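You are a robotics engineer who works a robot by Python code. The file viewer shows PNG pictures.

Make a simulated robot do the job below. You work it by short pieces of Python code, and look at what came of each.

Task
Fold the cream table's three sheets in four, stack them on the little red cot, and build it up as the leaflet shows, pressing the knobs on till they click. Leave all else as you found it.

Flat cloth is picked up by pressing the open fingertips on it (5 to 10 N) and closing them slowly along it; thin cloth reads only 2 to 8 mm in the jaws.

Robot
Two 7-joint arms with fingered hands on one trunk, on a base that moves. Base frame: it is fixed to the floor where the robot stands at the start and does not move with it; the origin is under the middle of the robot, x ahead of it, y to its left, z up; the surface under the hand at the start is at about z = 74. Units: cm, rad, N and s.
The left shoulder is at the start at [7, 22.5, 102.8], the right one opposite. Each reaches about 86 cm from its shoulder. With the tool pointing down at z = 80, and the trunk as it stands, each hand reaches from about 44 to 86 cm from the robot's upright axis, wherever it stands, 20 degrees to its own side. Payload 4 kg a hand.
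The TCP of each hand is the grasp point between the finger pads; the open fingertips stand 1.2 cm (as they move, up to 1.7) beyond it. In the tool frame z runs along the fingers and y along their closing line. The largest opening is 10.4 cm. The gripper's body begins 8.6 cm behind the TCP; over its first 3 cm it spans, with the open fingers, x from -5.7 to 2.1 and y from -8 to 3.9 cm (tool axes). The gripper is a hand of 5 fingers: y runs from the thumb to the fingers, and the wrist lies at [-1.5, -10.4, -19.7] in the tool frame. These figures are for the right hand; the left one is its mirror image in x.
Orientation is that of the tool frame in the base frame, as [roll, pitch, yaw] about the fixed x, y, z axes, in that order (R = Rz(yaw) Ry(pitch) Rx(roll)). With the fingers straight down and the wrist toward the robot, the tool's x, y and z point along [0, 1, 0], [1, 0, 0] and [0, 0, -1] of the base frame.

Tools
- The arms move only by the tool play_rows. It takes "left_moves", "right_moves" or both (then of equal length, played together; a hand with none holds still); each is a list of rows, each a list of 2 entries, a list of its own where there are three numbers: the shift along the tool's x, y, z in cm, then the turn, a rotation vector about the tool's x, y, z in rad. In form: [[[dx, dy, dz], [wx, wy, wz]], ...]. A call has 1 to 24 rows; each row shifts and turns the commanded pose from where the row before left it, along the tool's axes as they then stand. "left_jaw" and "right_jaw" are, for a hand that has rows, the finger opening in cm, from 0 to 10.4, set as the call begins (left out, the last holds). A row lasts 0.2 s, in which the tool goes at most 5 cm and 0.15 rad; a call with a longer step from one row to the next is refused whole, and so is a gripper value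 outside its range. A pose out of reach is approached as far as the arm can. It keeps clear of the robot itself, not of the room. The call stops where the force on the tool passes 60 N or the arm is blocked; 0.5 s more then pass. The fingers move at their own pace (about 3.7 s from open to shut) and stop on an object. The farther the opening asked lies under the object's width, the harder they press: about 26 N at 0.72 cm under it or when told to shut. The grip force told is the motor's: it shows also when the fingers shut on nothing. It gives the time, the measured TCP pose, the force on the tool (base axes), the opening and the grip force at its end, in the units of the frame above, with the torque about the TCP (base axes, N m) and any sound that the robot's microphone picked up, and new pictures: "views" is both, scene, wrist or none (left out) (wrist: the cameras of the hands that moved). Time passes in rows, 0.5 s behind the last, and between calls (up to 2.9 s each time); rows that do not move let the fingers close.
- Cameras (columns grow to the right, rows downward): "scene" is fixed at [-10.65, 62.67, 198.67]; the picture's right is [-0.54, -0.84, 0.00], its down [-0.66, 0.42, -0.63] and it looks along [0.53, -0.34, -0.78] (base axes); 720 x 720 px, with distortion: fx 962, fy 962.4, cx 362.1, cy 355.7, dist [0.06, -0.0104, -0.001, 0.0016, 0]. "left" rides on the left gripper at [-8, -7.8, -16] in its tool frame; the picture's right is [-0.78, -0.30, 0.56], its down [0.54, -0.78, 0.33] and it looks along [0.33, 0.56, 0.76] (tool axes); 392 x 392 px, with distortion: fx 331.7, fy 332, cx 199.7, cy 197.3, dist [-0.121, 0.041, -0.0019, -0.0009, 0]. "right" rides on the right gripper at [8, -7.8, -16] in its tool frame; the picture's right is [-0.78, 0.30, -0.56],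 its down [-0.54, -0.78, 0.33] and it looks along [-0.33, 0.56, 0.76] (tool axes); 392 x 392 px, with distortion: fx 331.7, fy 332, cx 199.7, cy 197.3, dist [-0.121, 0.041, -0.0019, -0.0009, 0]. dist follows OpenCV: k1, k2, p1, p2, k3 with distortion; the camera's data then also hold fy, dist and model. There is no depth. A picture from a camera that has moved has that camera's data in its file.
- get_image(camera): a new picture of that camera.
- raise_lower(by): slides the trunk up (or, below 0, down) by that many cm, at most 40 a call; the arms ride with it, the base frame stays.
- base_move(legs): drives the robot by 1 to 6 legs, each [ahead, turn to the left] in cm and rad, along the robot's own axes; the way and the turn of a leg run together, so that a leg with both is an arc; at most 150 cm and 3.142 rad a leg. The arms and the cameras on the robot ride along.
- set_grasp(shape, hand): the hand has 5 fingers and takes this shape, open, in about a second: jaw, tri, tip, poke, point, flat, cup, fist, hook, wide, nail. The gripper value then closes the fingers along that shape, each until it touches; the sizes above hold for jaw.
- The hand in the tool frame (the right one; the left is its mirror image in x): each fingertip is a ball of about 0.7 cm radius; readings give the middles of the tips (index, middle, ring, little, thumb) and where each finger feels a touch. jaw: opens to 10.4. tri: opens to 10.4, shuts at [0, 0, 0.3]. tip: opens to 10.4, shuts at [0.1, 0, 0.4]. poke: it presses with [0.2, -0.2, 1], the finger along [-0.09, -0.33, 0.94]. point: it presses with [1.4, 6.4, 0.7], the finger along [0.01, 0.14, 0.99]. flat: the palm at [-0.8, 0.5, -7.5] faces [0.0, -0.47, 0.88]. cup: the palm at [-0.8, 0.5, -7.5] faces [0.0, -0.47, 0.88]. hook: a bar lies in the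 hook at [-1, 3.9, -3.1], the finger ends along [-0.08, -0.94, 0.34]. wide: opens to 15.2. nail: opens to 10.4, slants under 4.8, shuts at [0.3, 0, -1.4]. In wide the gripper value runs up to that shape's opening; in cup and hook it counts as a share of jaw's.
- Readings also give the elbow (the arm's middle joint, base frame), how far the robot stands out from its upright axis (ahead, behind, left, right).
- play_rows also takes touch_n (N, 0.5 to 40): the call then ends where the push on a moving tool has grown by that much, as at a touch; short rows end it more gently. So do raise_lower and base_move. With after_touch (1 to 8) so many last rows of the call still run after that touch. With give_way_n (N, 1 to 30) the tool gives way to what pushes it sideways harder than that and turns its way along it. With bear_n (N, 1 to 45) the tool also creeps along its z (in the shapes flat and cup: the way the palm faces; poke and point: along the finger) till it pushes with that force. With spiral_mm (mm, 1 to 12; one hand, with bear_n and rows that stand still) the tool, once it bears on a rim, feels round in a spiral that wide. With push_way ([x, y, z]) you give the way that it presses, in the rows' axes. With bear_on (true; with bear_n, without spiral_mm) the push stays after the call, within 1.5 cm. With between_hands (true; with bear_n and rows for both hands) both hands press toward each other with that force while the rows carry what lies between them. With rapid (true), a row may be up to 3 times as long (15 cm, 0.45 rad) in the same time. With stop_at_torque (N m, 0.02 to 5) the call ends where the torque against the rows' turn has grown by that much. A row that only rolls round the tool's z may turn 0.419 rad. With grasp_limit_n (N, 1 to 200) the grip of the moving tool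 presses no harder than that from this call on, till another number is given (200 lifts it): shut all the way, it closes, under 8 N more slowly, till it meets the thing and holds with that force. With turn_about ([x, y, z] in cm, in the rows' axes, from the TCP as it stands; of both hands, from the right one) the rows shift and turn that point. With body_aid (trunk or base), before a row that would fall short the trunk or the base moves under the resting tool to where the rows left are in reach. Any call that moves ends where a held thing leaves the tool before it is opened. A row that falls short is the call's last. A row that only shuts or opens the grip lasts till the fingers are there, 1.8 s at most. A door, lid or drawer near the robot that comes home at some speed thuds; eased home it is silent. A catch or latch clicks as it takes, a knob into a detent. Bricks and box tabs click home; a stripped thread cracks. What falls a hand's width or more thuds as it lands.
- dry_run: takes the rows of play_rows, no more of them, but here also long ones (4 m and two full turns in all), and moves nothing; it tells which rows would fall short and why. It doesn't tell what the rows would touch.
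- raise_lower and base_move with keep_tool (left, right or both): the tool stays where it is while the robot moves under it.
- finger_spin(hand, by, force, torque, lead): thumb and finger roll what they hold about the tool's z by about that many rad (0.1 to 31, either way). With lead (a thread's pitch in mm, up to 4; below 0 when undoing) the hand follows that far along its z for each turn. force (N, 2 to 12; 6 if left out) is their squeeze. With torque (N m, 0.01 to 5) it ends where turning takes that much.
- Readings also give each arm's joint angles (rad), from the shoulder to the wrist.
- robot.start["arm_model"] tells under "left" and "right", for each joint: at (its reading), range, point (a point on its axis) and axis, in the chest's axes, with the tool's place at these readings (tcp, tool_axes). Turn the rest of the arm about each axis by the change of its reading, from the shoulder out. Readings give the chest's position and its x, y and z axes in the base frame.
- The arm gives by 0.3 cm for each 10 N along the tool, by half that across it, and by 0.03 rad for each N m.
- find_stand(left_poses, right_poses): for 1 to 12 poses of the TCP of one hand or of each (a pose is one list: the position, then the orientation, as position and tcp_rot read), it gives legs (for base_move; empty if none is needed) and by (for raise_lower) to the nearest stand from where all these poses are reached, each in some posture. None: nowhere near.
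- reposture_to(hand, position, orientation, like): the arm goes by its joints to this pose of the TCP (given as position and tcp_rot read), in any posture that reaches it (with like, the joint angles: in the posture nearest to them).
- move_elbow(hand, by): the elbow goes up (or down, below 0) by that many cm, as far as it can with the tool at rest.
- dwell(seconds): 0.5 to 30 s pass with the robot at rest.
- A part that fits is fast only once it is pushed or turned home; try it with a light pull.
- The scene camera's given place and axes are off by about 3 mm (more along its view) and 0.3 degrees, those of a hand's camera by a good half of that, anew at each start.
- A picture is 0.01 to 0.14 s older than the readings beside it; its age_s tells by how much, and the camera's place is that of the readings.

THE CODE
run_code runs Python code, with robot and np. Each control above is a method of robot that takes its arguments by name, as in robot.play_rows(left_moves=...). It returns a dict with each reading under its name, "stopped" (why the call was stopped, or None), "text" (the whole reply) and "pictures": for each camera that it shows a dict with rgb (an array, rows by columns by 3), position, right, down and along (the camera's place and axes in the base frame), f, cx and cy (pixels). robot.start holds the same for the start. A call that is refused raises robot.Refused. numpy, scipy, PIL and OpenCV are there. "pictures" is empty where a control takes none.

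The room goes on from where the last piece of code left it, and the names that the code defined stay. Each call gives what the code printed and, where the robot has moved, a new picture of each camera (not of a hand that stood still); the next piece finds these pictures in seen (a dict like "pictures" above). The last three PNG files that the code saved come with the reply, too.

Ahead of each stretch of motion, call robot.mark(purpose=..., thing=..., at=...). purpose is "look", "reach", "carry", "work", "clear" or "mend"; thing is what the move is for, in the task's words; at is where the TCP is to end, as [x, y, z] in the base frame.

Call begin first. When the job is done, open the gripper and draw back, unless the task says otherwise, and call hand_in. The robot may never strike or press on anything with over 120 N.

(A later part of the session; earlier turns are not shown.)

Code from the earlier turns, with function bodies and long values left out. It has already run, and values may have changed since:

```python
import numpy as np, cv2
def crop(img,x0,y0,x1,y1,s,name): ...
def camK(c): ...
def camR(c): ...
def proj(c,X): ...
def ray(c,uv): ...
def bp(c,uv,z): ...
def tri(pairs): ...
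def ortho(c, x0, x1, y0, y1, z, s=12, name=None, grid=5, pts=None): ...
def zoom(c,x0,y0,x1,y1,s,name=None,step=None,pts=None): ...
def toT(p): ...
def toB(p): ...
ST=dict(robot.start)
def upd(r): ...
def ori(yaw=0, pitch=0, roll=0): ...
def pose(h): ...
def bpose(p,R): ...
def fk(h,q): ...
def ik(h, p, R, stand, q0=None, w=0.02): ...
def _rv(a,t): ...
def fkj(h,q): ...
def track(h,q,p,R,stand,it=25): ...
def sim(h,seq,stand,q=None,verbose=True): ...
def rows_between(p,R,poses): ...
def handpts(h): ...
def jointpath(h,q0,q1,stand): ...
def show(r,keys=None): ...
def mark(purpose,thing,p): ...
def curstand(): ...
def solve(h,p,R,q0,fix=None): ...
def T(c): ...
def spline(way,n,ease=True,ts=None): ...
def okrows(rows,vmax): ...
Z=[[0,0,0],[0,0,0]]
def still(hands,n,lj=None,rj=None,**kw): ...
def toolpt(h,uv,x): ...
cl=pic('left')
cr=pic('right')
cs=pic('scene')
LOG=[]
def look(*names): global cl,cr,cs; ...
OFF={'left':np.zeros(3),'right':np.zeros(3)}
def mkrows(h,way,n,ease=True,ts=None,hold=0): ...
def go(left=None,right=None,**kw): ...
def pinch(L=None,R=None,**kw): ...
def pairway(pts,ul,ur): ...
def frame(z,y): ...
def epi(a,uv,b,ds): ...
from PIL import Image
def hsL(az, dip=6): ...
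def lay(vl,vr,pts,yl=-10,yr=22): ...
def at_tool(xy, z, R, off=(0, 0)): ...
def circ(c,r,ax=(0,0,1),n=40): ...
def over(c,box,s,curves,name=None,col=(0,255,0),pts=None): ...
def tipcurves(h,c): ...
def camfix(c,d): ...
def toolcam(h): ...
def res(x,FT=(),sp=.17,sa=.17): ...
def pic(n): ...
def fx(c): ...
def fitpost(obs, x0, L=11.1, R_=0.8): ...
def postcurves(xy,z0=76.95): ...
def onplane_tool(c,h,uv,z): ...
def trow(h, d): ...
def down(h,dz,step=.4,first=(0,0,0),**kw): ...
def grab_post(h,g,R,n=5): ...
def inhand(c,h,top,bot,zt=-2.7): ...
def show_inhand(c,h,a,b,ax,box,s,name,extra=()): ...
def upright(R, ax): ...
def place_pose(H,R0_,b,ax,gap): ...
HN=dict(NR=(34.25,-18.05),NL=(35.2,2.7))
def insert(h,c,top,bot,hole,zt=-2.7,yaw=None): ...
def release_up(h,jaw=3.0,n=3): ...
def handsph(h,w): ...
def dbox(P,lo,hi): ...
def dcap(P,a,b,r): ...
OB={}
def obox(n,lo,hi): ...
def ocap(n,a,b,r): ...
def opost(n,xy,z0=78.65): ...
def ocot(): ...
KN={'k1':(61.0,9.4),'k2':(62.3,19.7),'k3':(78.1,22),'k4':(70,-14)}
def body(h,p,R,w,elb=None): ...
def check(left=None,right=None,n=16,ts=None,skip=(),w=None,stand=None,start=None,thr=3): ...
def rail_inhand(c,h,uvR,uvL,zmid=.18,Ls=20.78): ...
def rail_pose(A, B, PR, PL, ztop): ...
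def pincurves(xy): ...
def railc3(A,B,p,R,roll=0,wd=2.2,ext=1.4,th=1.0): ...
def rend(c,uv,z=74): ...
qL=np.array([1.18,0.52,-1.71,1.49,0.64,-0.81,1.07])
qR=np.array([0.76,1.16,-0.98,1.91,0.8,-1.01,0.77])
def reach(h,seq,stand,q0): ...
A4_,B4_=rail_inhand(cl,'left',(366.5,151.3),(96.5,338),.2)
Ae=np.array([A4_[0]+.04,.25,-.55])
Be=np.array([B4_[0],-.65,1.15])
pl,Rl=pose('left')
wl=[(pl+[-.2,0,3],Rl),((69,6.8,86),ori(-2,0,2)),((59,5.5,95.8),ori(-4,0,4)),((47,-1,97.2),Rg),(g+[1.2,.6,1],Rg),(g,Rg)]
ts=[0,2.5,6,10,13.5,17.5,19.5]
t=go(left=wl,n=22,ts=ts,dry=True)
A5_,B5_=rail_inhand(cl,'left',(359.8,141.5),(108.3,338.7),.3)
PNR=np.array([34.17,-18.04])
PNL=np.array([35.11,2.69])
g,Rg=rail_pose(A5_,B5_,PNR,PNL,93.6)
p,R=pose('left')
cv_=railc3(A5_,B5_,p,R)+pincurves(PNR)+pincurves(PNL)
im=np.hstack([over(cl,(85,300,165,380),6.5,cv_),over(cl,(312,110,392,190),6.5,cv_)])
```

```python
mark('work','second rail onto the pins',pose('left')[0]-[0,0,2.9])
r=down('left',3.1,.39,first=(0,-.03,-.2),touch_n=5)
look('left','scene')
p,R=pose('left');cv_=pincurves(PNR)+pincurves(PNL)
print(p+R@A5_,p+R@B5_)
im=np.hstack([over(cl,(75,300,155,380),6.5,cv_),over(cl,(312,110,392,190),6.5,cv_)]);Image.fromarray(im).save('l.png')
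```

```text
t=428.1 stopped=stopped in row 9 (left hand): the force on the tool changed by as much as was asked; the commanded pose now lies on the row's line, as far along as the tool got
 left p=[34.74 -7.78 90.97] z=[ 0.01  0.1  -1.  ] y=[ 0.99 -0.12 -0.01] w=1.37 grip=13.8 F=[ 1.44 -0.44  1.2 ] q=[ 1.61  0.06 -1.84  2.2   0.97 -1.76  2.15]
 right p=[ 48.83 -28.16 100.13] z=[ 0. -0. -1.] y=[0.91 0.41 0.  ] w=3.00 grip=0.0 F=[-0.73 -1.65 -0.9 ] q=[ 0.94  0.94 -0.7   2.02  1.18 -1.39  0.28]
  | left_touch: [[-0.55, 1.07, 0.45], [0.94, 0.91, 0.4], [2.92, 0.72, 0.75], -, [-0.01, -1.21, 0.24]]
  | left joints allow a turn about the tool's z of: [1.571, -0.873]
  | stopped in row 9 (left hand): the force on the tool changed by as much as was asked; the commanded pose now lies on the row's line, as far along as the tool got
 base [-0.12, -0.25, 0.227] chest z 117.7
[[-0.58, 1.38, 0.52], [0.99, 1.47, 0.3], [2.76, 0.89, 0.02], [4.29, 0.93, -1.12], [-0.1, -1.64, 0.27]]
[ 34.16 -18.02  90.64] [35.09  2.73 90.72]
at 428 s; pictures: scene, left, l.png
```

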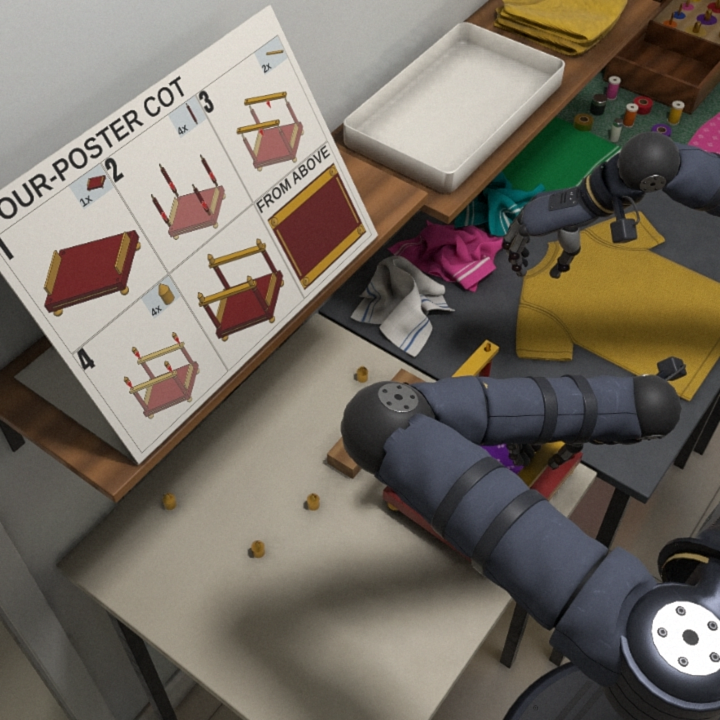

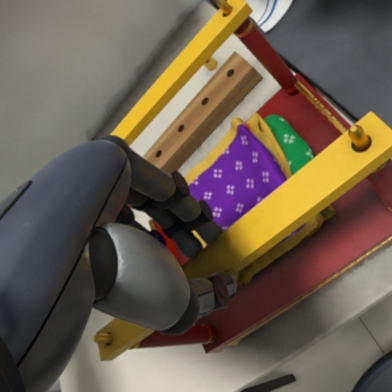

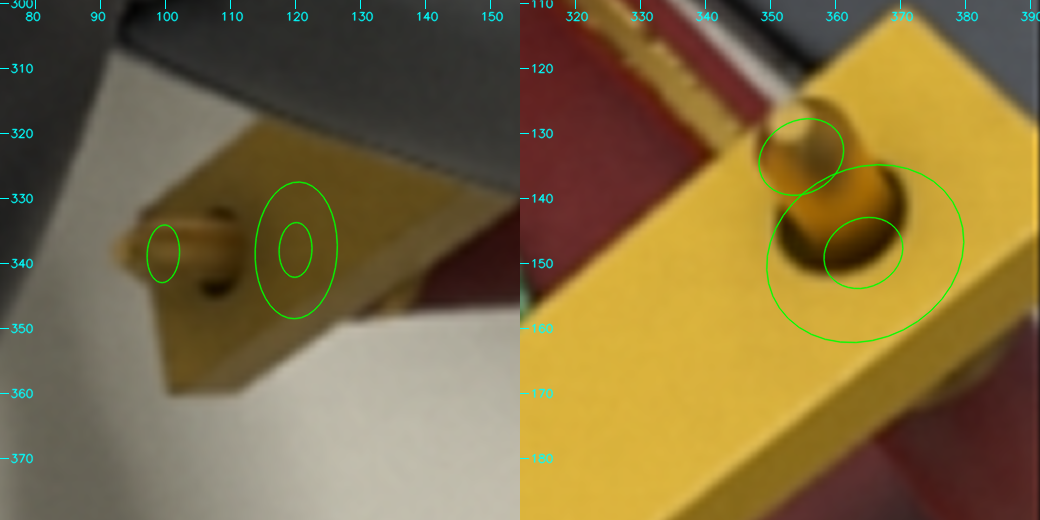

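```python
ocap('rail2',(34.1,-19.3,90.2),(35.2,3.9,90.2),1.2)
def L(name,t): return fx([c for c in LOG if c['name']==name and abs(c['t']-t)<.15][-1])
K=[(L('left',390.4),(268,118)),(L('left',380.2),(258,103)),(L('left',390.4),(98,85)),(L('right',315.3),(166,221)),(L('left',354.2),(292,183)),(L('left',412.4),(84,353)),(L('right',383.0),(133,168)),(L('right',383.0),(78,84)),(L('right',383.0),(157,38))]
ims=[zoom(c,x-25,y-25,x+25,y+25,7,step=10) for c,(x,y) in K]
Image.fromarray(np.vstack([np.hstack(ims[i:i+3]) for i in(0,3,6)])).save('a.png')
c=L('right',252.4);zoom(c,295,70,335,110,16,'b.png')
```

```text
at 428 s; pictures: a.png, b.png
```

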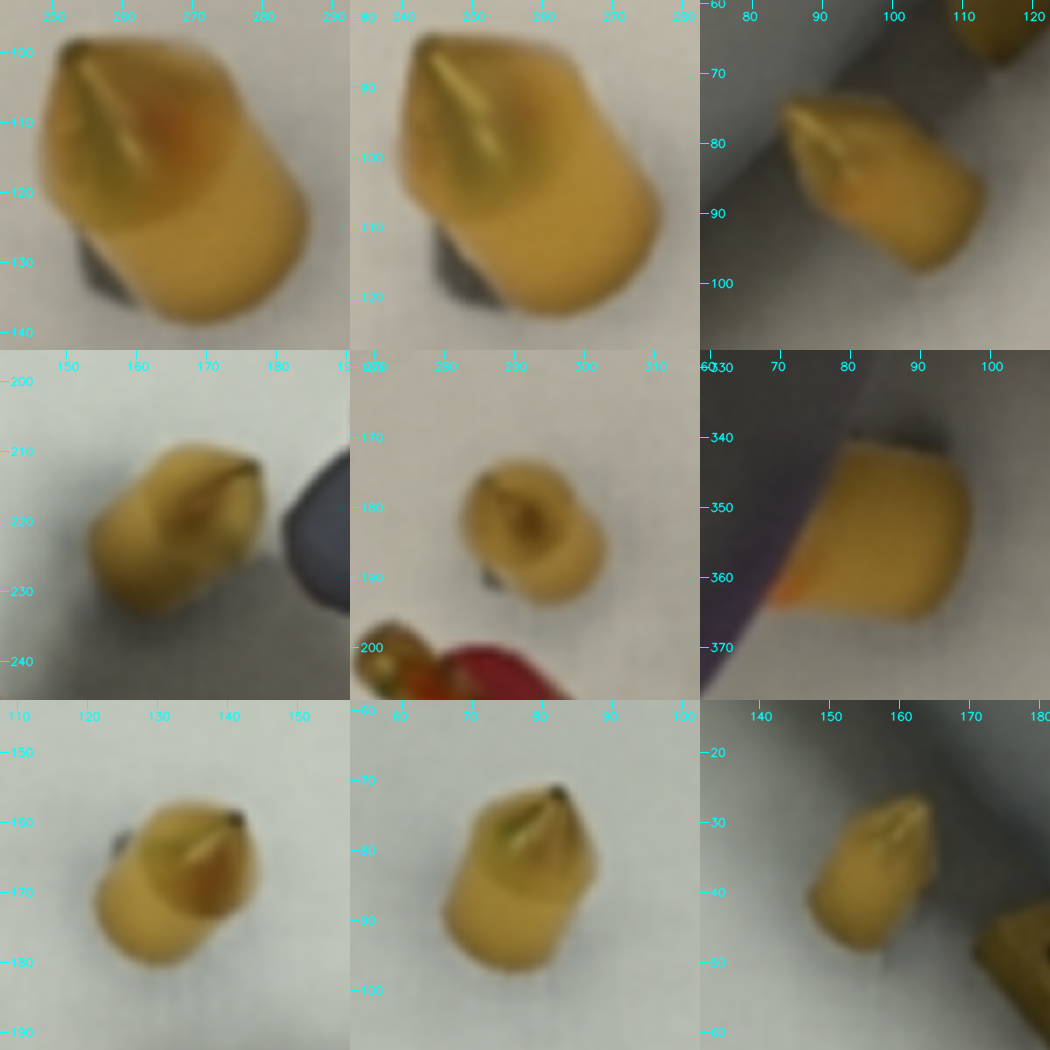

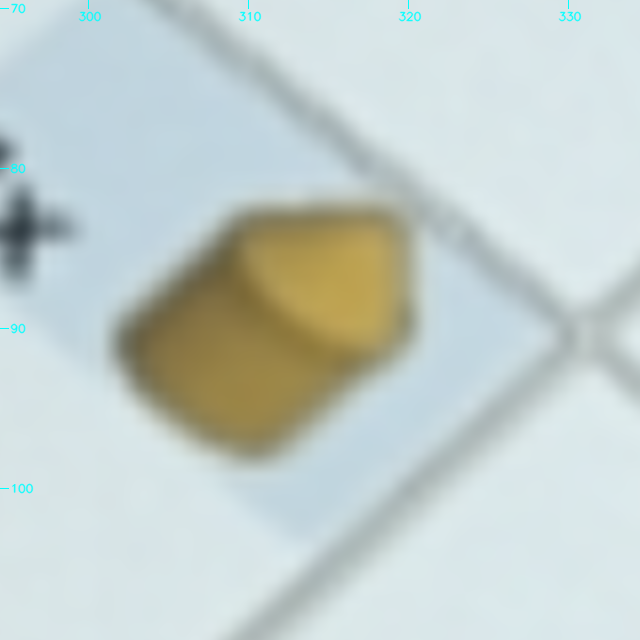

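```python
AP={'k1':[(K[0][0],(253.3,100.3)),(K[6][0],(141.3,159.7))],'k2':[(K[1][0],(244.3,84.3)),(K[7][0],(82.3,71.8))],'k3':[(K[2][0],(86.2,75.7)),(K[8][0],(162.7,27.3))],'k4':[(K[3][0],(176.7,212.3)),(K[4][0],(286.3,176.3))]}
for k in AP: X,e=tri(AP[k]);KN[k]=X[:2];print(k,X,e)
def knobcurves(xy,z0=74.1,r=.9,h=1.7,H=3.1,ax=(0,0,1)):
    ax=np.array(ax,float);b=np.array([xy[0],xy[1],z0]);return [circ(b,r,ax),circ(b+ax*h,r,ax),circ(b+ax*H,.08,ax)]
kk=['k1','k2','k3','k4','k4','k3','k1','k2','k3']
ims=[over(c,(x-25,y-25,x+25,y+25),7,knobcurves(KN[k])) for (c,(x,y)),k in zip(K,kk)]
Image.fromarray(np.vstack([np.hstack(ims[i:i+3]) for i in(0,3,6)])).save('a.png')
```

```text
k1 [60.77  9.18 77.13] [0.0, 0.0]
k2 [62.19 19.72 77.21] [0.02, 0.02]
k3 [77.91 21.77 76.92] [0.02, 0.02]
k4 [ 69.01 -13.96  77.23] [0.01, 0.01]
at 428 s; pictures: a.png
```

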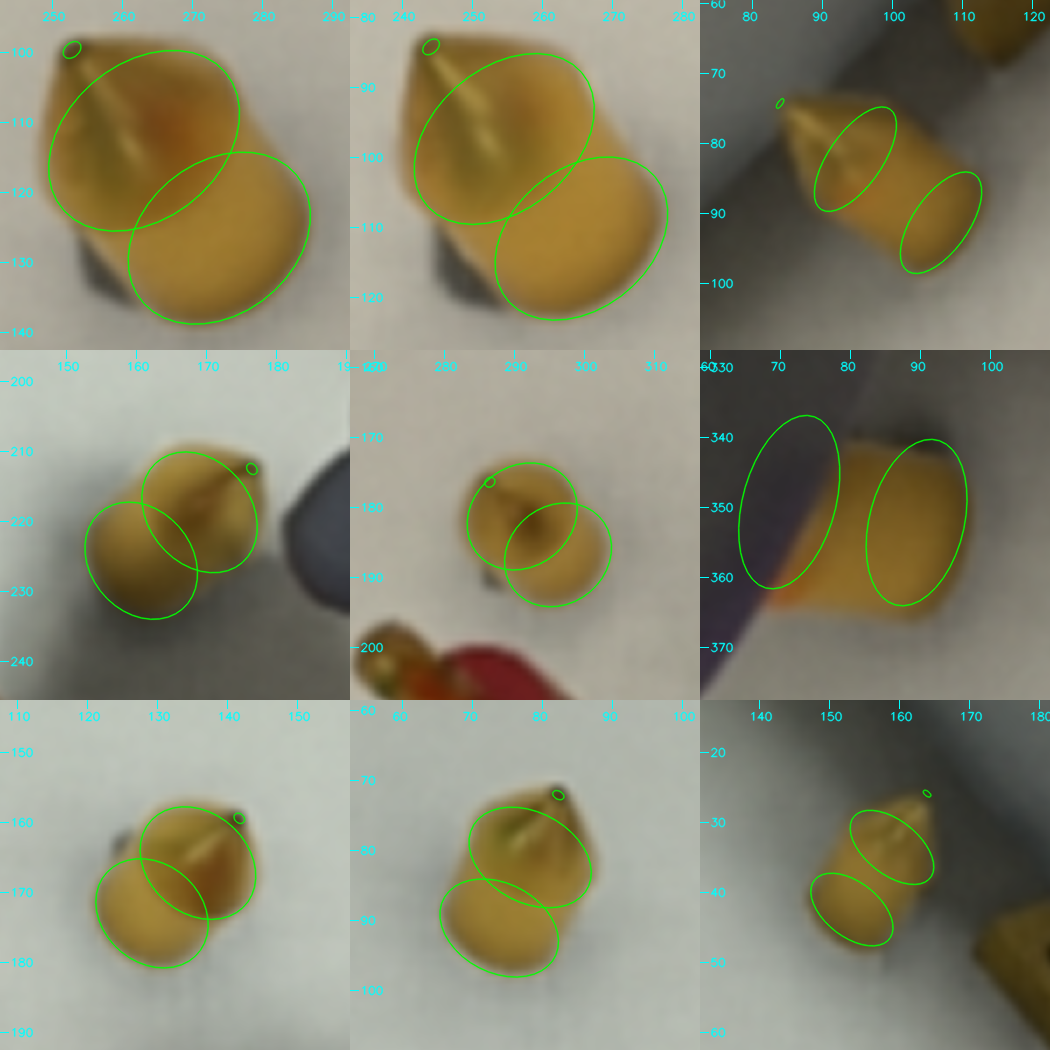

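```python
KN['k3']=np.array([77.75,21.7])
for k,q in KN.items(): ocap(k,(*q,74.5),(*q,76.2),.9)
PIN=dict(FR=np.array([50.19,-18.83]),FL=np.array([51.1,1.93]),NR=PNR,NL=PNL)
st=curstand()
for k in('NL','NR','FL'): print('L',k,[(y,reach('left',[((*PIN[k],93),ori(y,2.5))],st,qL)[0]) for y in(-20,-40,-60,-80,-100,-120)])
for k in('k1','k2','k3'): print('L',k,[(y,reach('left',[((*KN[k],75.8),ori(y,2.5))],st,qL)[0]) for y in(10,0,-20,-40,-60)])
print('R FR',[(y,reach('right',[((*PIN['FR'],93),ori(y,2.5))],st,qR)[0]) for y in(0,20,40,60)])
print('R NL',[(y,reach('right',[((*PIN['NL'],93),ori(y,2.5))],st,qR)[0]) for y in(20,40,60,80)])
pr,Rr=pose('right')
for y in(10,25,40,55):
    R=ori(y,2.5);g=np.array([*KN['k4'],75.8]);print(y,end=' ');check(None,[((57,-20,96),ori((y+25)/2)),(g+[-3,-.5,10],R),(g+[0,0,4],R),(g,R)],14,skip=('k4',),thr=4)
```

```text
L NL [(-20, (5.4, 0.03)), (-40, (5.5, 0.03)), (-60, (2.4, 0.03)), (-80, (0.0, 0.09)), (-100, (0.0, 0.22)), (-120, (0.0, 0.36))]
L NR [(-20, (0.0, 0.31)), (-40, (0.0, 0.42)), (-60, (0.0, 0.42)), (-80, (0.0, 0.48)), (-100, (0.0, 0.6)), (-120, (0.0, 0.6))]
L FL [(-20, (0.0, 0.38)), (-40, (0.0, 0.42)), (-60, (0.0, 0.52)), (-80, (0.0, 0.67)), (-100, (0.0, 0.83)), (-120, (0.0, 0.61))]
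L k1 [(10, (0.0, 0.72)), (0, (0.0, 0.86)), (-20, (0.0, 0.89)), (-40, (0.0, 0.98)), (-60, (0.0, 1.12))]
L k2 [(10, (0.0, 0.88)), (0, (0.0, 0.88)), (-20, (0.0, 0.94)), (-40, (0.0, 1.06)), (-60, (0.0, 1.2))]
L k3 [(10, (0.0, 0.74)), (0, (0.0, 0.73)), (-20, (0.0, 0.58)), (-40, (1.0, 0.23)), (-60, (3.8, 0.07))]
R FR [(0, (0.0, 0.42)), (20, (0.0, 0.46)), (40, (0.0, 0.56)), (60, (0.0, 0.7))]
R NL [(20, (0.0, 0.22)), (40, (0.0, 0.21)), (60, (0.0, 0.27)), (80, (0.0, 0.38))]
10 clear: {'r:shelf2': (-0.3, 'palm', 4), 'r:rack': (1.0, 'thumb', 13), 'r:postFR': (1.2, 'forearm', 13), 'r:rail1': (1.3, 'forearm', 13), 'hands': (9.8, 'camera/forearm', 13)} err {'left': np.float64(0.0), 'right': np.float64(0.0)} margin {'left': np.float64(0.31), 'right': np.float64(0.52)}
25 clear: {'r:shelf2': (-0.7, 'palm', 4), 'r:rack': (1.3, 'thumb', 13), 'r:rail1': (2.1, 'forearm', 13), 'r:postFR': (2.5, 'forearm', 13), 'hands': (9.9, 'camera/forearm', 13)} err {'left': np.float64(0.0), 'right': np.float64(0.0)} margin {'left': np.float64(0.31), 'right': np.float64(0.53)}
40 clear: {'r:shelf2': (-1.5, 'wrist', 9), 'r:rack': (1.7, 'thumb', 13), 'r:rail1': (2.7, 'camera', 13), 'r:shelf': (2.9, 'wrist', 8), 'hands': (8.7, 'camera/forearm', 13)} err {'left': np.float64(0.0), 'right': np.float64(0.0)} margin {'left': np.float64(0.31), 'right': np.float64(0.53)}
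55 clear: {'r:shelf2': (-3.5, 'wrist', 9), 'r:shelf': (1.9, 'wrist', 7), 'r:rack': (2.4, 'thumb', 13), 'r:rail1': (3.1, 'camera', 13), 'hands': (5.4, 'camera/forearm', 13)} err {'left': np.float64(0.0), 'right': np.float64(0.0)} margin {'left': np.float64(0.31), 'right': np.float64(0.23)}
at 428 s; pictures: none, as the robot has not moved
```

```python
look('right','scene')
zoom(cs,380,150,500,250,8,'b.png');zoom(cr,270,0,392,122,7,'r.png')
```

```text
at 428 s; pictures: b.png, r.png
```

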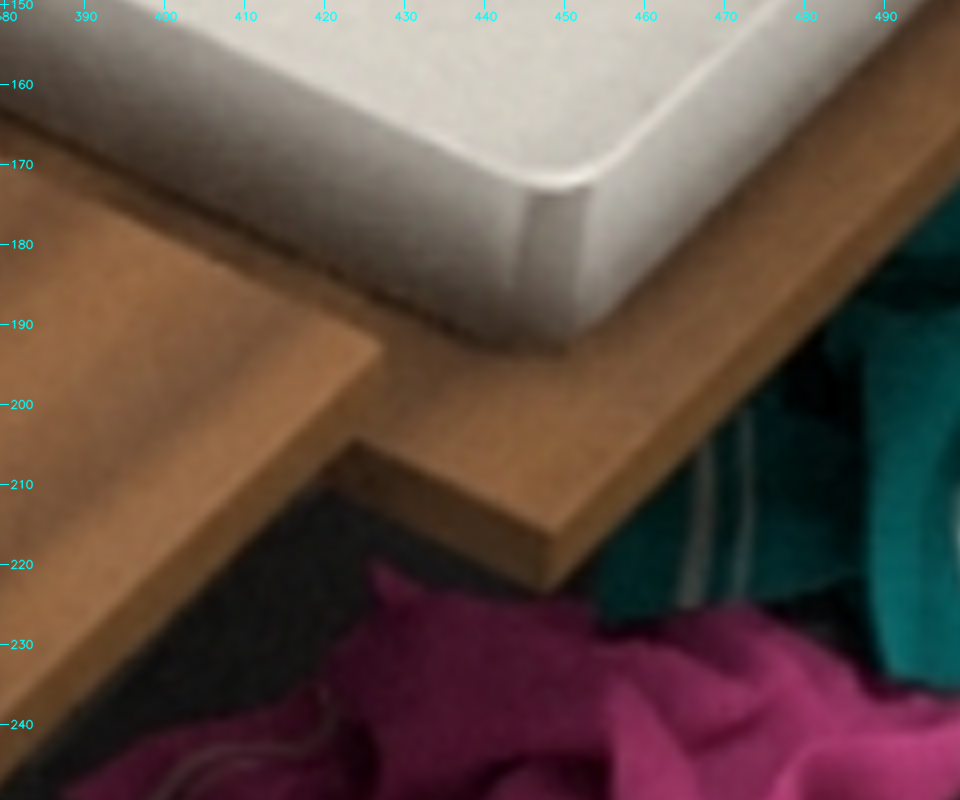

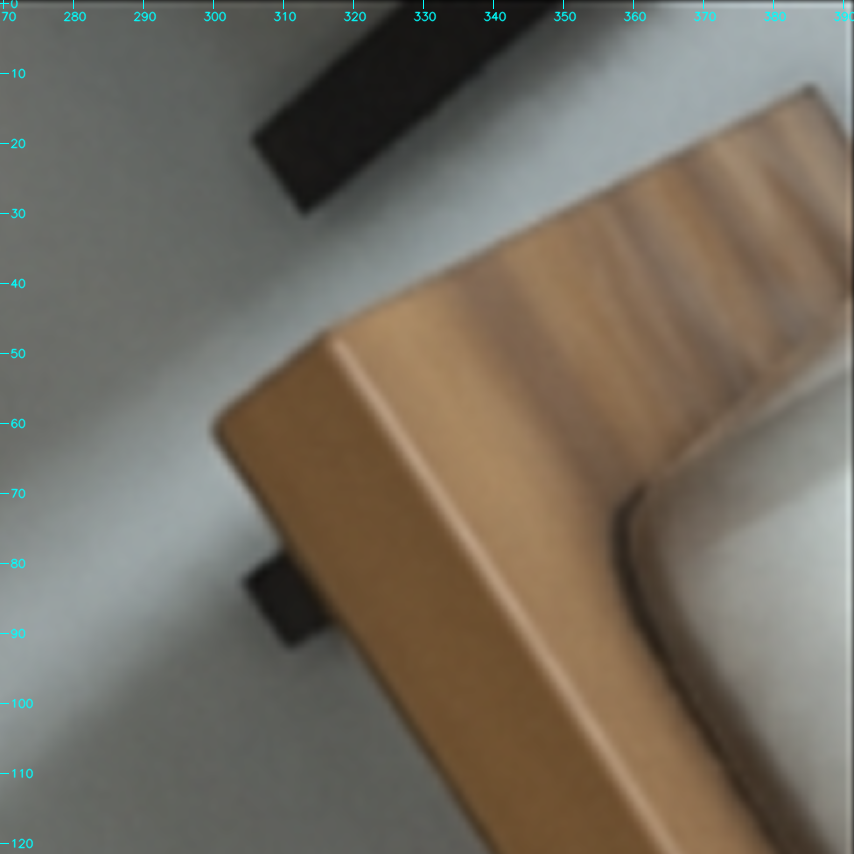

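```python
print(tri([(cs,(447.3,223.8)),(cr,(299.7,60.5))]),tri([(cs,(448.3,216)),(cr,(316.5,47))]))
X=tri([(cs,(447.3,223.8)),(cr,(299.7,60.5))])[0]
obox('shelf2',(X[0]-.3,-120,X[2]-.3),(90,X[1]+.3,150))
for y in(15,25,35):
    R=ori(y,2.5);g=np.array([*KN['k4'],75.8]);print(y,end=' ');check(None,[((51,-17,97.5),ori(20)),((61,-11,92),ori(y)),(g+[-1.5,1,8],R),(g+[0,0,4],R),(g,R)],18,skip=('k4',),thr=4)
    print('  L k4');
for y in(-20,-40):
    R=ori(y,12);g=np.array([*KN['k4'],75.8]);check([((50,-4,97),ori(-20)),(g+[-5,3,14],R),(g+[0,0,4],R),(g,R)],None,18,skip=('k4',),thr=4)
```

```text
(array([ 61.11, -22.48, 106.49]), [0.17, 0.17]) (array([ 61.08, -22.48, 107.94]), [0.18, 0.18])
15 clear: {'r:rack': (1.1, 'thumb', 17), 'r:rail1': (1.6, 'forearm', 17), 'r:postFR': (1.7, 'forearm', 17), 'r:shelf2': (2.5, 'wrist', 13), 'hands': (8.6, 'forearm/camera', 5)} err {'left': np.float64(0.0), 'right': np.float64(0.0)} margin {'left': np.float64(0.31), 'right': np.float64(0.46)}
  L k4
25 clear: {'r:shelf2': (0.9, 'wrist', 12), 'r:rack': (1.3, 'thumb', 17), 'r:rail1': (2.2, 'forearm', 17), 'r:postFR': (2.6, 'forearm', 17), 'r:shelf': (3.7, 'wrist', 11), 'hands': (8.7, 'forearm/camera', 5)} err {'left': np.float64(0.0), 'right': np.float64(0.0)} margin {'left': np.float64(0.31), 'right': np.float64(0.46)}
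  L k4
35 clear: {'r:shelf2': (-0.9, 'wrist', 12), 'r:rack': (1.6, 'thumb', 17), 'r:shelf': (2.7, 'wrist', 11), 'r:rail1': (2.7, 'camera', 17), 'r:postFR': (3.6, 'forearm', 17), 'hands': (8.7, 'wrist/camera', 5)} err {'left': np.float64(0.0), 'right': np.float64(0.0)} margin {'left': np.float64(0.31), 'right': np.float64(0.46)}
  L k4
clear: {'l:rail1': (-0.5, 'forearm', 17), 'l:rail2': (-0.3, 'thumb', 0), 'l:postFL': (0.2, 'forearm', 17), 'l:rack': (1.0, 'thumb', 17), 'l:postFR': (1.8, 'camera', 17), 'hands': (6.2, 'camera/finger', 13)} err {'left': np.float64(0.0), 'right': np.float64(0.0)} margin {'left': np.float64(0.28), 'right': np.float64(0.49)}
clear: {'l:rail2': (-0.3, 'thumb', 0), 'l:postFL': (0.1, 'forearm', 17), 'l:rail1': (0.3, 'camera', 17), 'l:rack': (1.6, 'thumb', 17), 'hands': (9.1, 'camera/camera', 3)} err {'left': np.float64(0.0), 'right': np.float64(0.0)} margin {'left': np.float64(0.28), 'right': np.float64(0.49)}
at 428 s; pictures: none, as the robot has not moved
```

```python
RK=ori(25,2.5);LK=ori(-70,2.5)
def kpose(h,k,R,z=75.8):
    s=1 if h=='right' else -1
    return np.array([*KN[k],z-.35])-R@np.array([-.08*s,0,.35])
gR=kpose('right','k4',RK);gL=kpose('left','k1',LK);print(gR,gL)
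pl,Rl=pose('left');pr,Rr=pose('right')
wl=[(pl+[0,.3,3.2],Rl),((38,-3,97),ori(-15,1,3)),((49,8,96.5),ori(-45,2)),(gL+[-2,1.5,12],ori(-66,2.5)),(gL+[0,0,4.2],LK)]
wr=[(pr+[0,1,0],Rr),((49.5,-22,98.7),ori(20)),((55,-13,95.5),ori(10,1)),((65.5,-11.5,87.5),ori(10,2.5)),(gR+[0,0,4.2],ori(20,2.5))]
ts=[0,2,5,9.5,14,17.5]
e=check(wl,wr,20,ts,skip=('k4','k1'),thr=4,w={'left':3.3,'right':3})
check([(gL,LK)],[(gR,RK)],5,start=e,skip=('k4','k1'),thr=4,w={'left':3.3,'right':3})
go(left=wl,right=wr,n=20,ts=ts,dry=True)
```

```text
[ 68.96 -13.89  75.8 ] [60.69  9.17 75.8 ]
clear: {'l:rail2': (0.8, 'finger', 0), 'r:shelf2': (2.7, 'wrist', 17), 'r:rack': (3.2, 'thumb', 19), 'r:rail1': (3.5, 'thumb', 10), 'hands': (8.9, 'camera/camera', 6)} err {'left': np.float64(0.0), 'right': np.float64(0.0)} margin {'left': np.float64(0.1), 'right': np.float64(0.46)}
clear: {'r:rack': (1.2, 'thumb', 4), 'r:rail1': (2.1, 'forearm', 4), 'l:rack': (2.4, 'finger', 4), 'r:postFR': (2.5, 'forearm', 4), 'r:shelf2': (3.9, 'wrist', 0), 'hands': (14.4, 'palm/camera', 0)} err {'left': np.float64(0.0), 'right': np.float64(0.0)} margin {'left': np.float64(1.07), 'right': np.float64(0.61)}
dry n=22: every row is in reach
at 428 s; pictures: scene
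```

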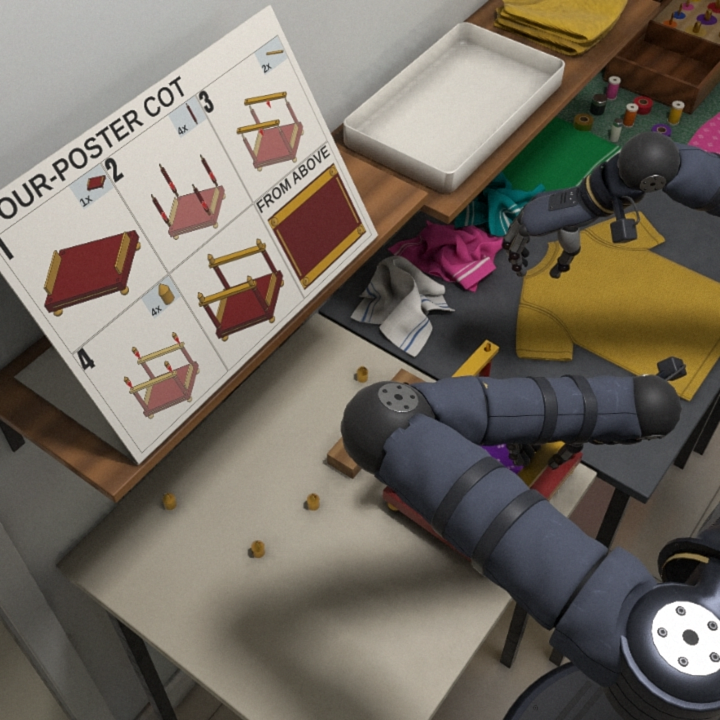

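```python
mark('clear','second rail',pl+[0,0,5])
upd(robot.play_rows(left_moves=[Z]*3,left_jaw=3.2))
mark('reach','knobs 1 and 2',gR)
r=go(left=wl,right=wr,n=21,ts=ts,hold=1,vmax=4.6)
print(toT(ST['right_elbow']))
look('left','right','scene')
im=np.hstack([over(cl,(190,210,290,320),5,knobcurves(KN['k1'],h=1.8)+tipcurves('left',cl)),over(cr,(110,210,210,320),5,knobcurves(KN['k4'],h=1.8)+tipcurves('right',cr))]);Image.fromarray(im).save('a.png')
check([(gL,LK)],[(gR,RK)],5,skip=('k4','k1'),thr=4)
```

```text
t=434.7 stopped=None
 left p=[60.72  9.1  79.97] z=[ 0.01 -0.04 -1.  ] y=[ 0.34 -0.94  0.05] w=3.48 grip=0.0 F=[-1.03 -1.32  1.2 ] q=[ 1.33  0.76 -1.77  1.39  1.95 -0.59 -0.75]
 right p=[ 69.02 -13.86  79.96] z=[ 0.04  0.02 -1.  ] y=[0.94 0.34 0.04] w=3.00 grip=0.0 F=[-1.54 -1.24 -1.  ] q=[ 1.    0.22 -1.03  0.99  0.78 -0.88  0.19]
  | left joints allow a turn about the tool's z of: [1.571, -0.175]
  | right joints allow a turn about the tool's z of: [1.396, -0.698]
 base [-0.12, -0.25, 0.227] chest z 117.8
[ 30.85 -32.38 100.9 ]
clear: {'r:rack': (1.2, 'thumb', 4), 'r:rail1': (1.8, 'forearm', 4), 'r:postFR': (2.2, 'forearm', 4), 'l:rack': (2.4, 'finger', 4), 'r:shelf2': (3.9, 'wrist', 0), 'hands': (14.4, 'palm/camera', 0)} err {'left': np.float64(0.0), 'right': np.float64(0.0)} margin {'left': np.float64(1.1), 'right': np.float64(0.59)}
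at 435 s; pictures: scene, right, left, a.png
```

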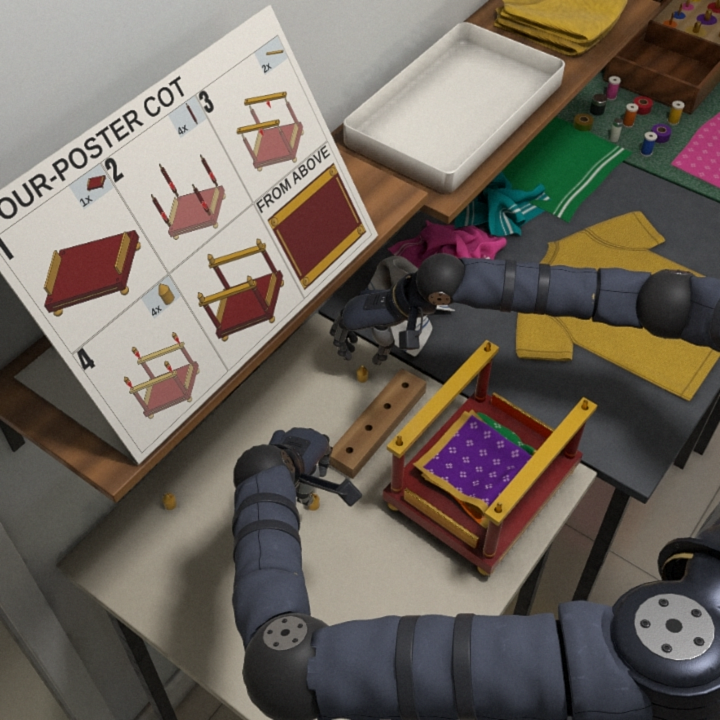

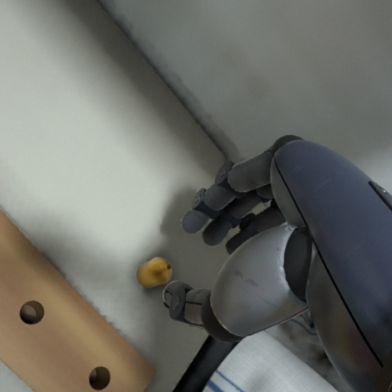

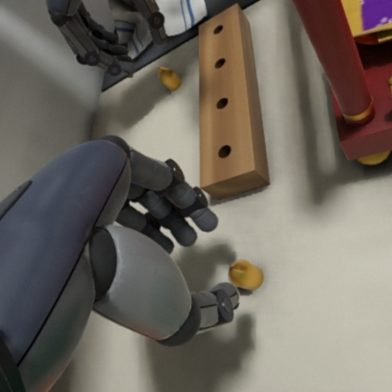

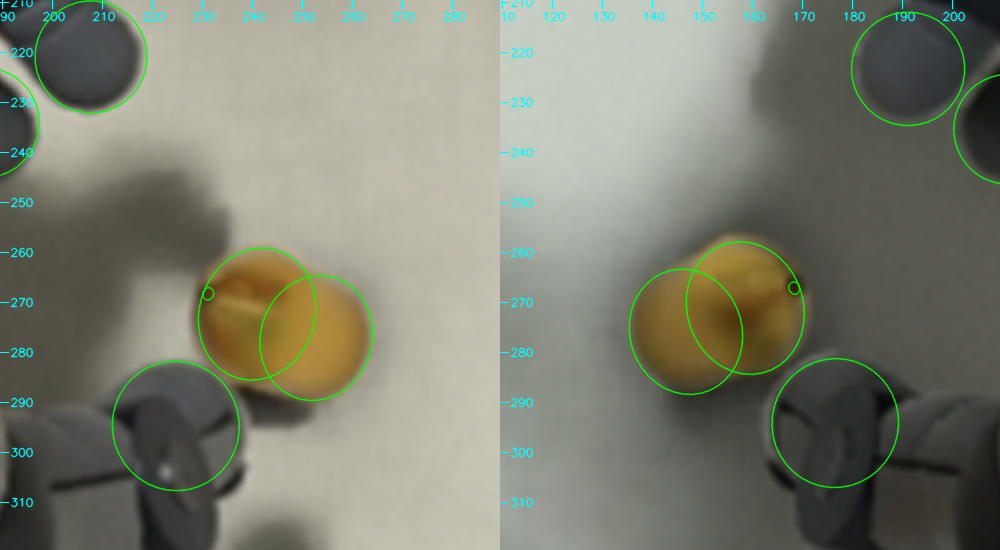

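```python
mark('reach','knobs 1 and 2',gR)
go(left=[(gL,LK)],right=[(gR,RK)],n=5,quiet=True)
r=still(['left','right'],8,lj=0,rj=0,grasp_limit_n=7)
print(ST['left_fingertips'],ST['right_fingertips'])
look('left','right')
im=np.hstack([over(cl,(165,205,255,305),5.5,knobcurves(KN['k1'],h=1.8)),over(cr,(145,205,235,305),5.5,knobcurves(KN['k4'],h=1.8))]);Image.fromarray(im).save('a.png')
```

```text
t=439.6 stopped=None
 left p=[60.74  9.16 75.83] z=[ 0.01 -0.04 -1.  ] y=[ 0.34 -0.94  0.05] w=0.96 grip=6.9 F=[ 0.14 -0.48  0.9 ] q=[ 1.24  0.72 -1.76  1.3   1.99 -0.55 -0.85]
 right p=[ 68.95 -13.9   75.88] z=[ 0.04  0.02 -1.  ] y=[0.9  0.42 0.05] w=0.81 grip=7.1 F=[-1.75 -2.65  0.2 ] q=[ 0.96  0.18 -1.03  0.86  0.88 -0.76 -0.02]
  | left_mean force: [0.29, -0.39, 1.15]
  | left_touch: [[-0.42, 0.76, 0.17], [0.71, 0.59, 0.34], -, -, [0.11, -0.9, 0.28]]
  | right_mean force: [-0.52, -3.16, 0.31]
  | right_touch: [[0.28, 0.53, 0.35], [-0.87, 0.64, 0.43], -, -, [-0.07, -0.98, 0.35]]
  | left joints allow a turn about the tool's z of: [1.222, -0.175]
  | right joints allow a turn about the tool's z of: [1.396, -0.524]
 base [-0.12, -0.25, 0.227] chest z 117.7
[[-0.61, 1.29, 0.37], [1.12, 1.04, 0.47], [2.78, 0.55, -0.01], [4.2, 0.77, -1.3], [-0.04, -1.53, 0.31]] [[0.56, 1.06, 0.49], [-1.08, 1.1, 0.42], [-2.77, 0.41, 0.18], [-4.3, 0.62, -1.23], [-0.04, -1.45, 0.25]]
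at 440 s; pictures: scene, right, left, a.png
```

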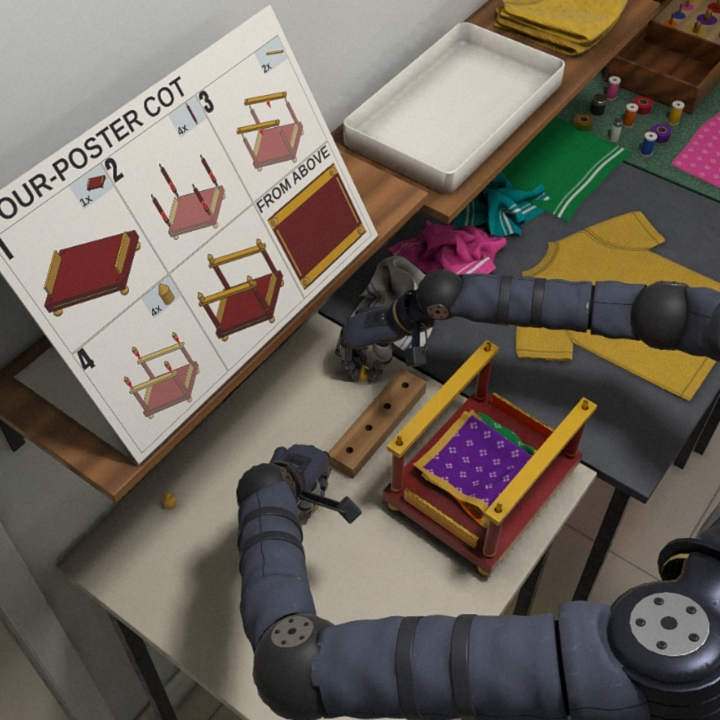

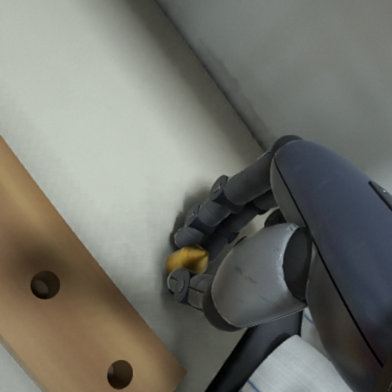

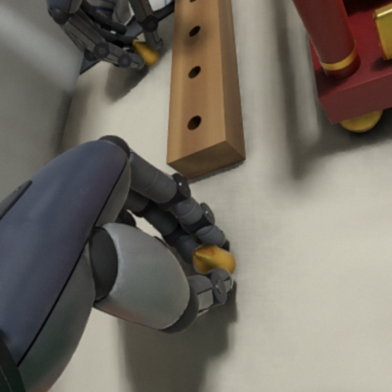

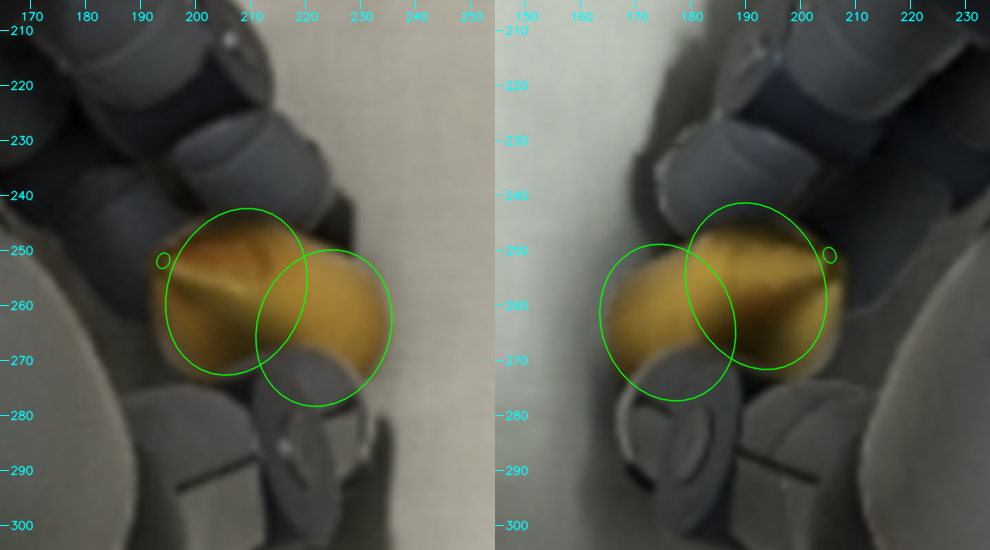

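```python
KH={'left':np.array([.15,-.17,1.73]),'right':np.array([-.2,-.2,1.78])}  # knob's foot in the tool frame
def knob_over(h,pin,R,gap): return np.array([*PIN[pin],91.95+gap])-R@KH[h]
LN=ori(-105,2.5)
hL=knob_over('left','NL',LN,1.8);hR=knob_over('right','FR',RK,1.8)
pl,Rl=pose('left');pr,Rr=pose('right')
wr=[(pr+[0,.3,4],ori(20,2.5)),((65.5,-11.5,87.8),ori(10,2.5)),((57,-13,96.3),ori(12,2)),(hR+[1.5,1.2,1],ori(22,2.5)),(hR,RK)]
wl=[(pl+[-.3,.5,4],Rl),((56.5,12,88.5),ori(-78,2.5)),((47,11,96.5),ori(-92,2.5)),(hL+[2,1.8,1],ori(-103,2.5)),(hL,LN)]
ts=[0,3,6.5,10.5,14,16.5]
check(wl,wr,20,ts,skip=('k4','k1'),thr=4)
t=go(left=wl,right=wr,n=19,ts=ts,dry=True)
if 'every row' in t:
    mark('carry','knobs 1 and 2 onto their pins',hR)
    r=go(left=wl,right=wr,n=19,ts=ts,hold=2,lj=0,rj=0,grasp_limit_n=10,vmax=4.6)
    OB.pop('k1');OB.pop('k4')
    look('left','right','scene')
    def kc(h):
        p,R=pose(h);f=p+R@KH[h];return knobcurves(f[:2],f[2],h=1.8)
    def pinc(k): return [circ((*PIN[k],90.7),.46),circ((*PIN[k],91.5),.33),circ((*PIN[k],91.95),.06)]
    im=np.hstack([over(cl,(180,225,270,305),6,kc('left')+pinc('NL')),over(cr,(130,225,220,305),6,kc('right')+pinc('FR'))]);Image.fromarray(im).save('a.png')
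```

```text
clear: {'r:rail1': (2.1, 'forearm', 0), 'r:rack': (2.2, 'thumb', 0), 'r:postFR': (2.4, 'forearm', 0), 'l:postNL': (2.7, 'thumb', 19), 'r:shelf2': (2.7, 'wrist', 5), 'l:rail2': (3.0, 'thumb', 19), 'l:rack': (3.3, 'finger', 0), 'l:shelf': (3.6, 'wrist', 8), 'hands': (12.4, 'palm/camera', 8)} err {'left': np.float64(0.0), 'right': np.float64(0.0)} margin {'left': np.float64(0.24), 'right': np.float64(0.47)}
dry n=19: every row is in reach
t=444.1 stopped=None
 left p=[34.84  2.58 95.37] z=[-0.01 -0.04 -1.  ] y=[-0.26 -0.97  0.04] w=0.63 grip=9.7 F=[0.4  0.49 0.1 ] q=[ 1.66  0.93 -1.77  2.28  1.83 -0.81 -0.49]
 right p=[ 50.16 -18.55  95.53] z=[ 0.04  0.02 -1.  ] y=[0.91 0.42 0.04] w=0.74 grip=9.6 F=[-0.6  -2.44  0.3 ] q=[ 0.94  0.73 -0.87  2.05  0.92 -1.37  0.48]
  | left_mean force: [0.23, 0.61, 0.07]
  | left_touch: [[-0.45, 0.87, 0.31], [0.65, 0.62, 0.37], -, -, [-0.03, -0.91, 0.28]]
  | right_mean force: [0.23, -2.48, 0.18]
  | right_touch: [[0.36, 0.73, 0.39], [-0.81, 0.67, 0.37], -, -, [-0.11, -0.93, 0.32]]
  | left joints allow a turn about the tool's z of: [3.142, -0.524]
  | right joints allow a turn about the tool's z of: [2.269, -3.491]
 base [-0.12, -0.25, 0.227] chest z 117.3
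at 444 s; pictures: scene, right, left, a.png
```

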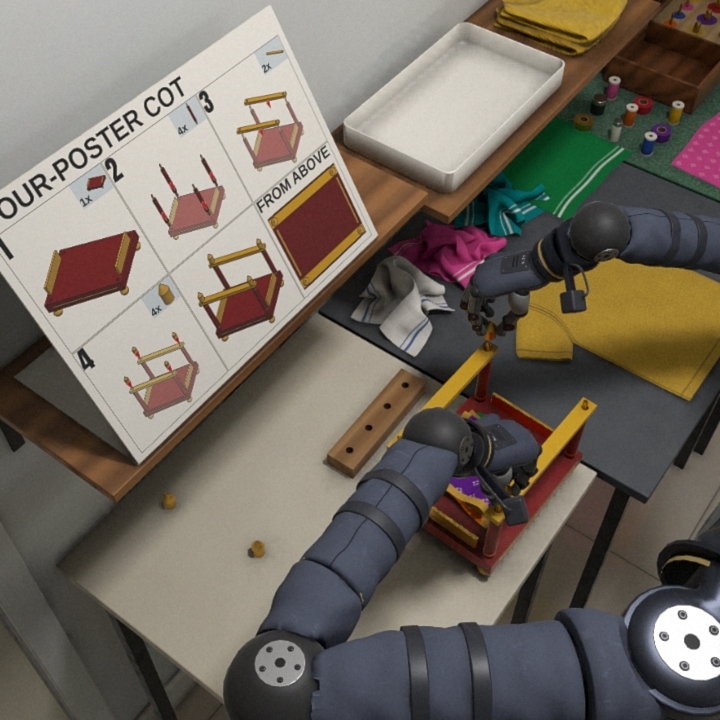

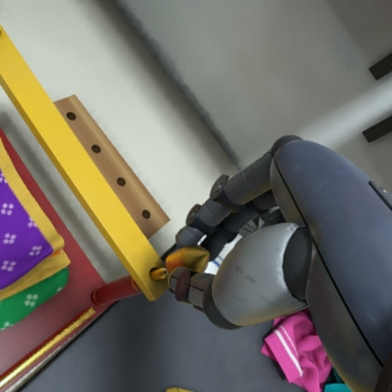

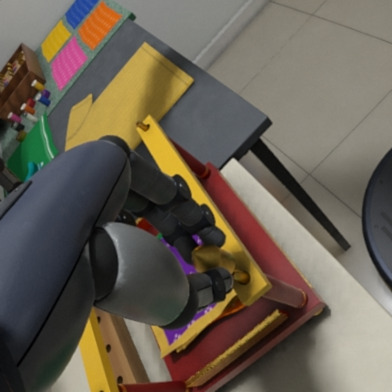

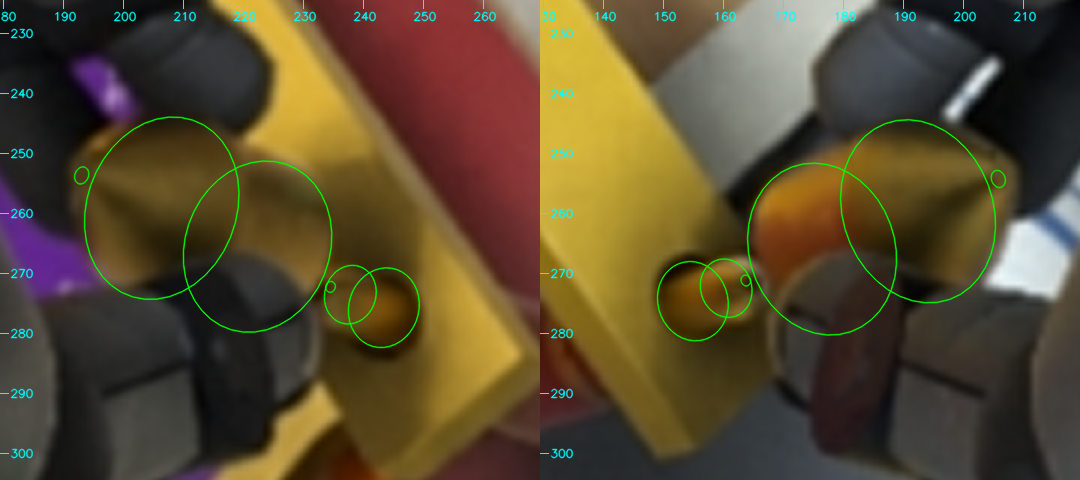

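```python
def foot(h):
    p,R=pose(h);return p+R@KH[h]
print(foot('left'),foot('right'))
f=foot('right');d=np.r_[PIN['FR']-f[:2],0]+[0,-.03,-.6]
mark('work','knob 1 onto its pin',pose('right')[0]-[0,0,3])
r=down('right',2.6,.33,first=d,touch_n=5)
print(foot('right'))
look('right','scene')
im=np.hstack([over(cr,(140,215,230,305),6,kc('right')),zoom(cs,465,315,510,360,12)]);Image.fromarray(im).save('a.png')
```

```text
[35.    2.64 93.63] [ 50.13 -18.79  93.74]
t=446.4 stopped=None
 left p=[34.78  2.58 95.37] z=[-0.01 -0.04 -1.  ] y=[-0.26 -0.97  0.04] w=0.63 grip=9.7 F=[0.48 0.14 0.2 ] q=[ 1.65  0.93 -1.78  2.28  1.82 -0.8  -0.49]
 right p=[ 50.27 -18.61  92.62] z=[ 0.04  0.02 -1.  ] y=[0.91 0.42 0.04] w=0.74 grip=10.1 F=[ 0.45 -3.06  4.3 ] q=[ 0.87  0.74 -0.9   2.03  0.86 -1.29  0.47]
  | left_touch: [[-0.4, 0.82, 0.27], [0.67, 0.58, 0.3], -, -, [0.04, -0.81, 0.29]]
  | right_touch: [[0.28, 0.58, 0.29], [-0.75, 0.68, 0.41], -, -, [-0.05, -0.93, 0.3]]
  | right joints allow a turn about the tool's z of: [1.047, -3.491]
 base [-0.12, -0.25, 0.227] chest z 117.7
[[0.57, 1.03, 0.39], [-1.08, 1.1, 0.42], [-2.77, 0.41, 0.18], [-4.3, 0.62, -1.23], [-0.12, -1.53, 0.28]]
[ 50.24 -18.85  90.83]
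at 446 s; pictures: scene, right, a.png
```

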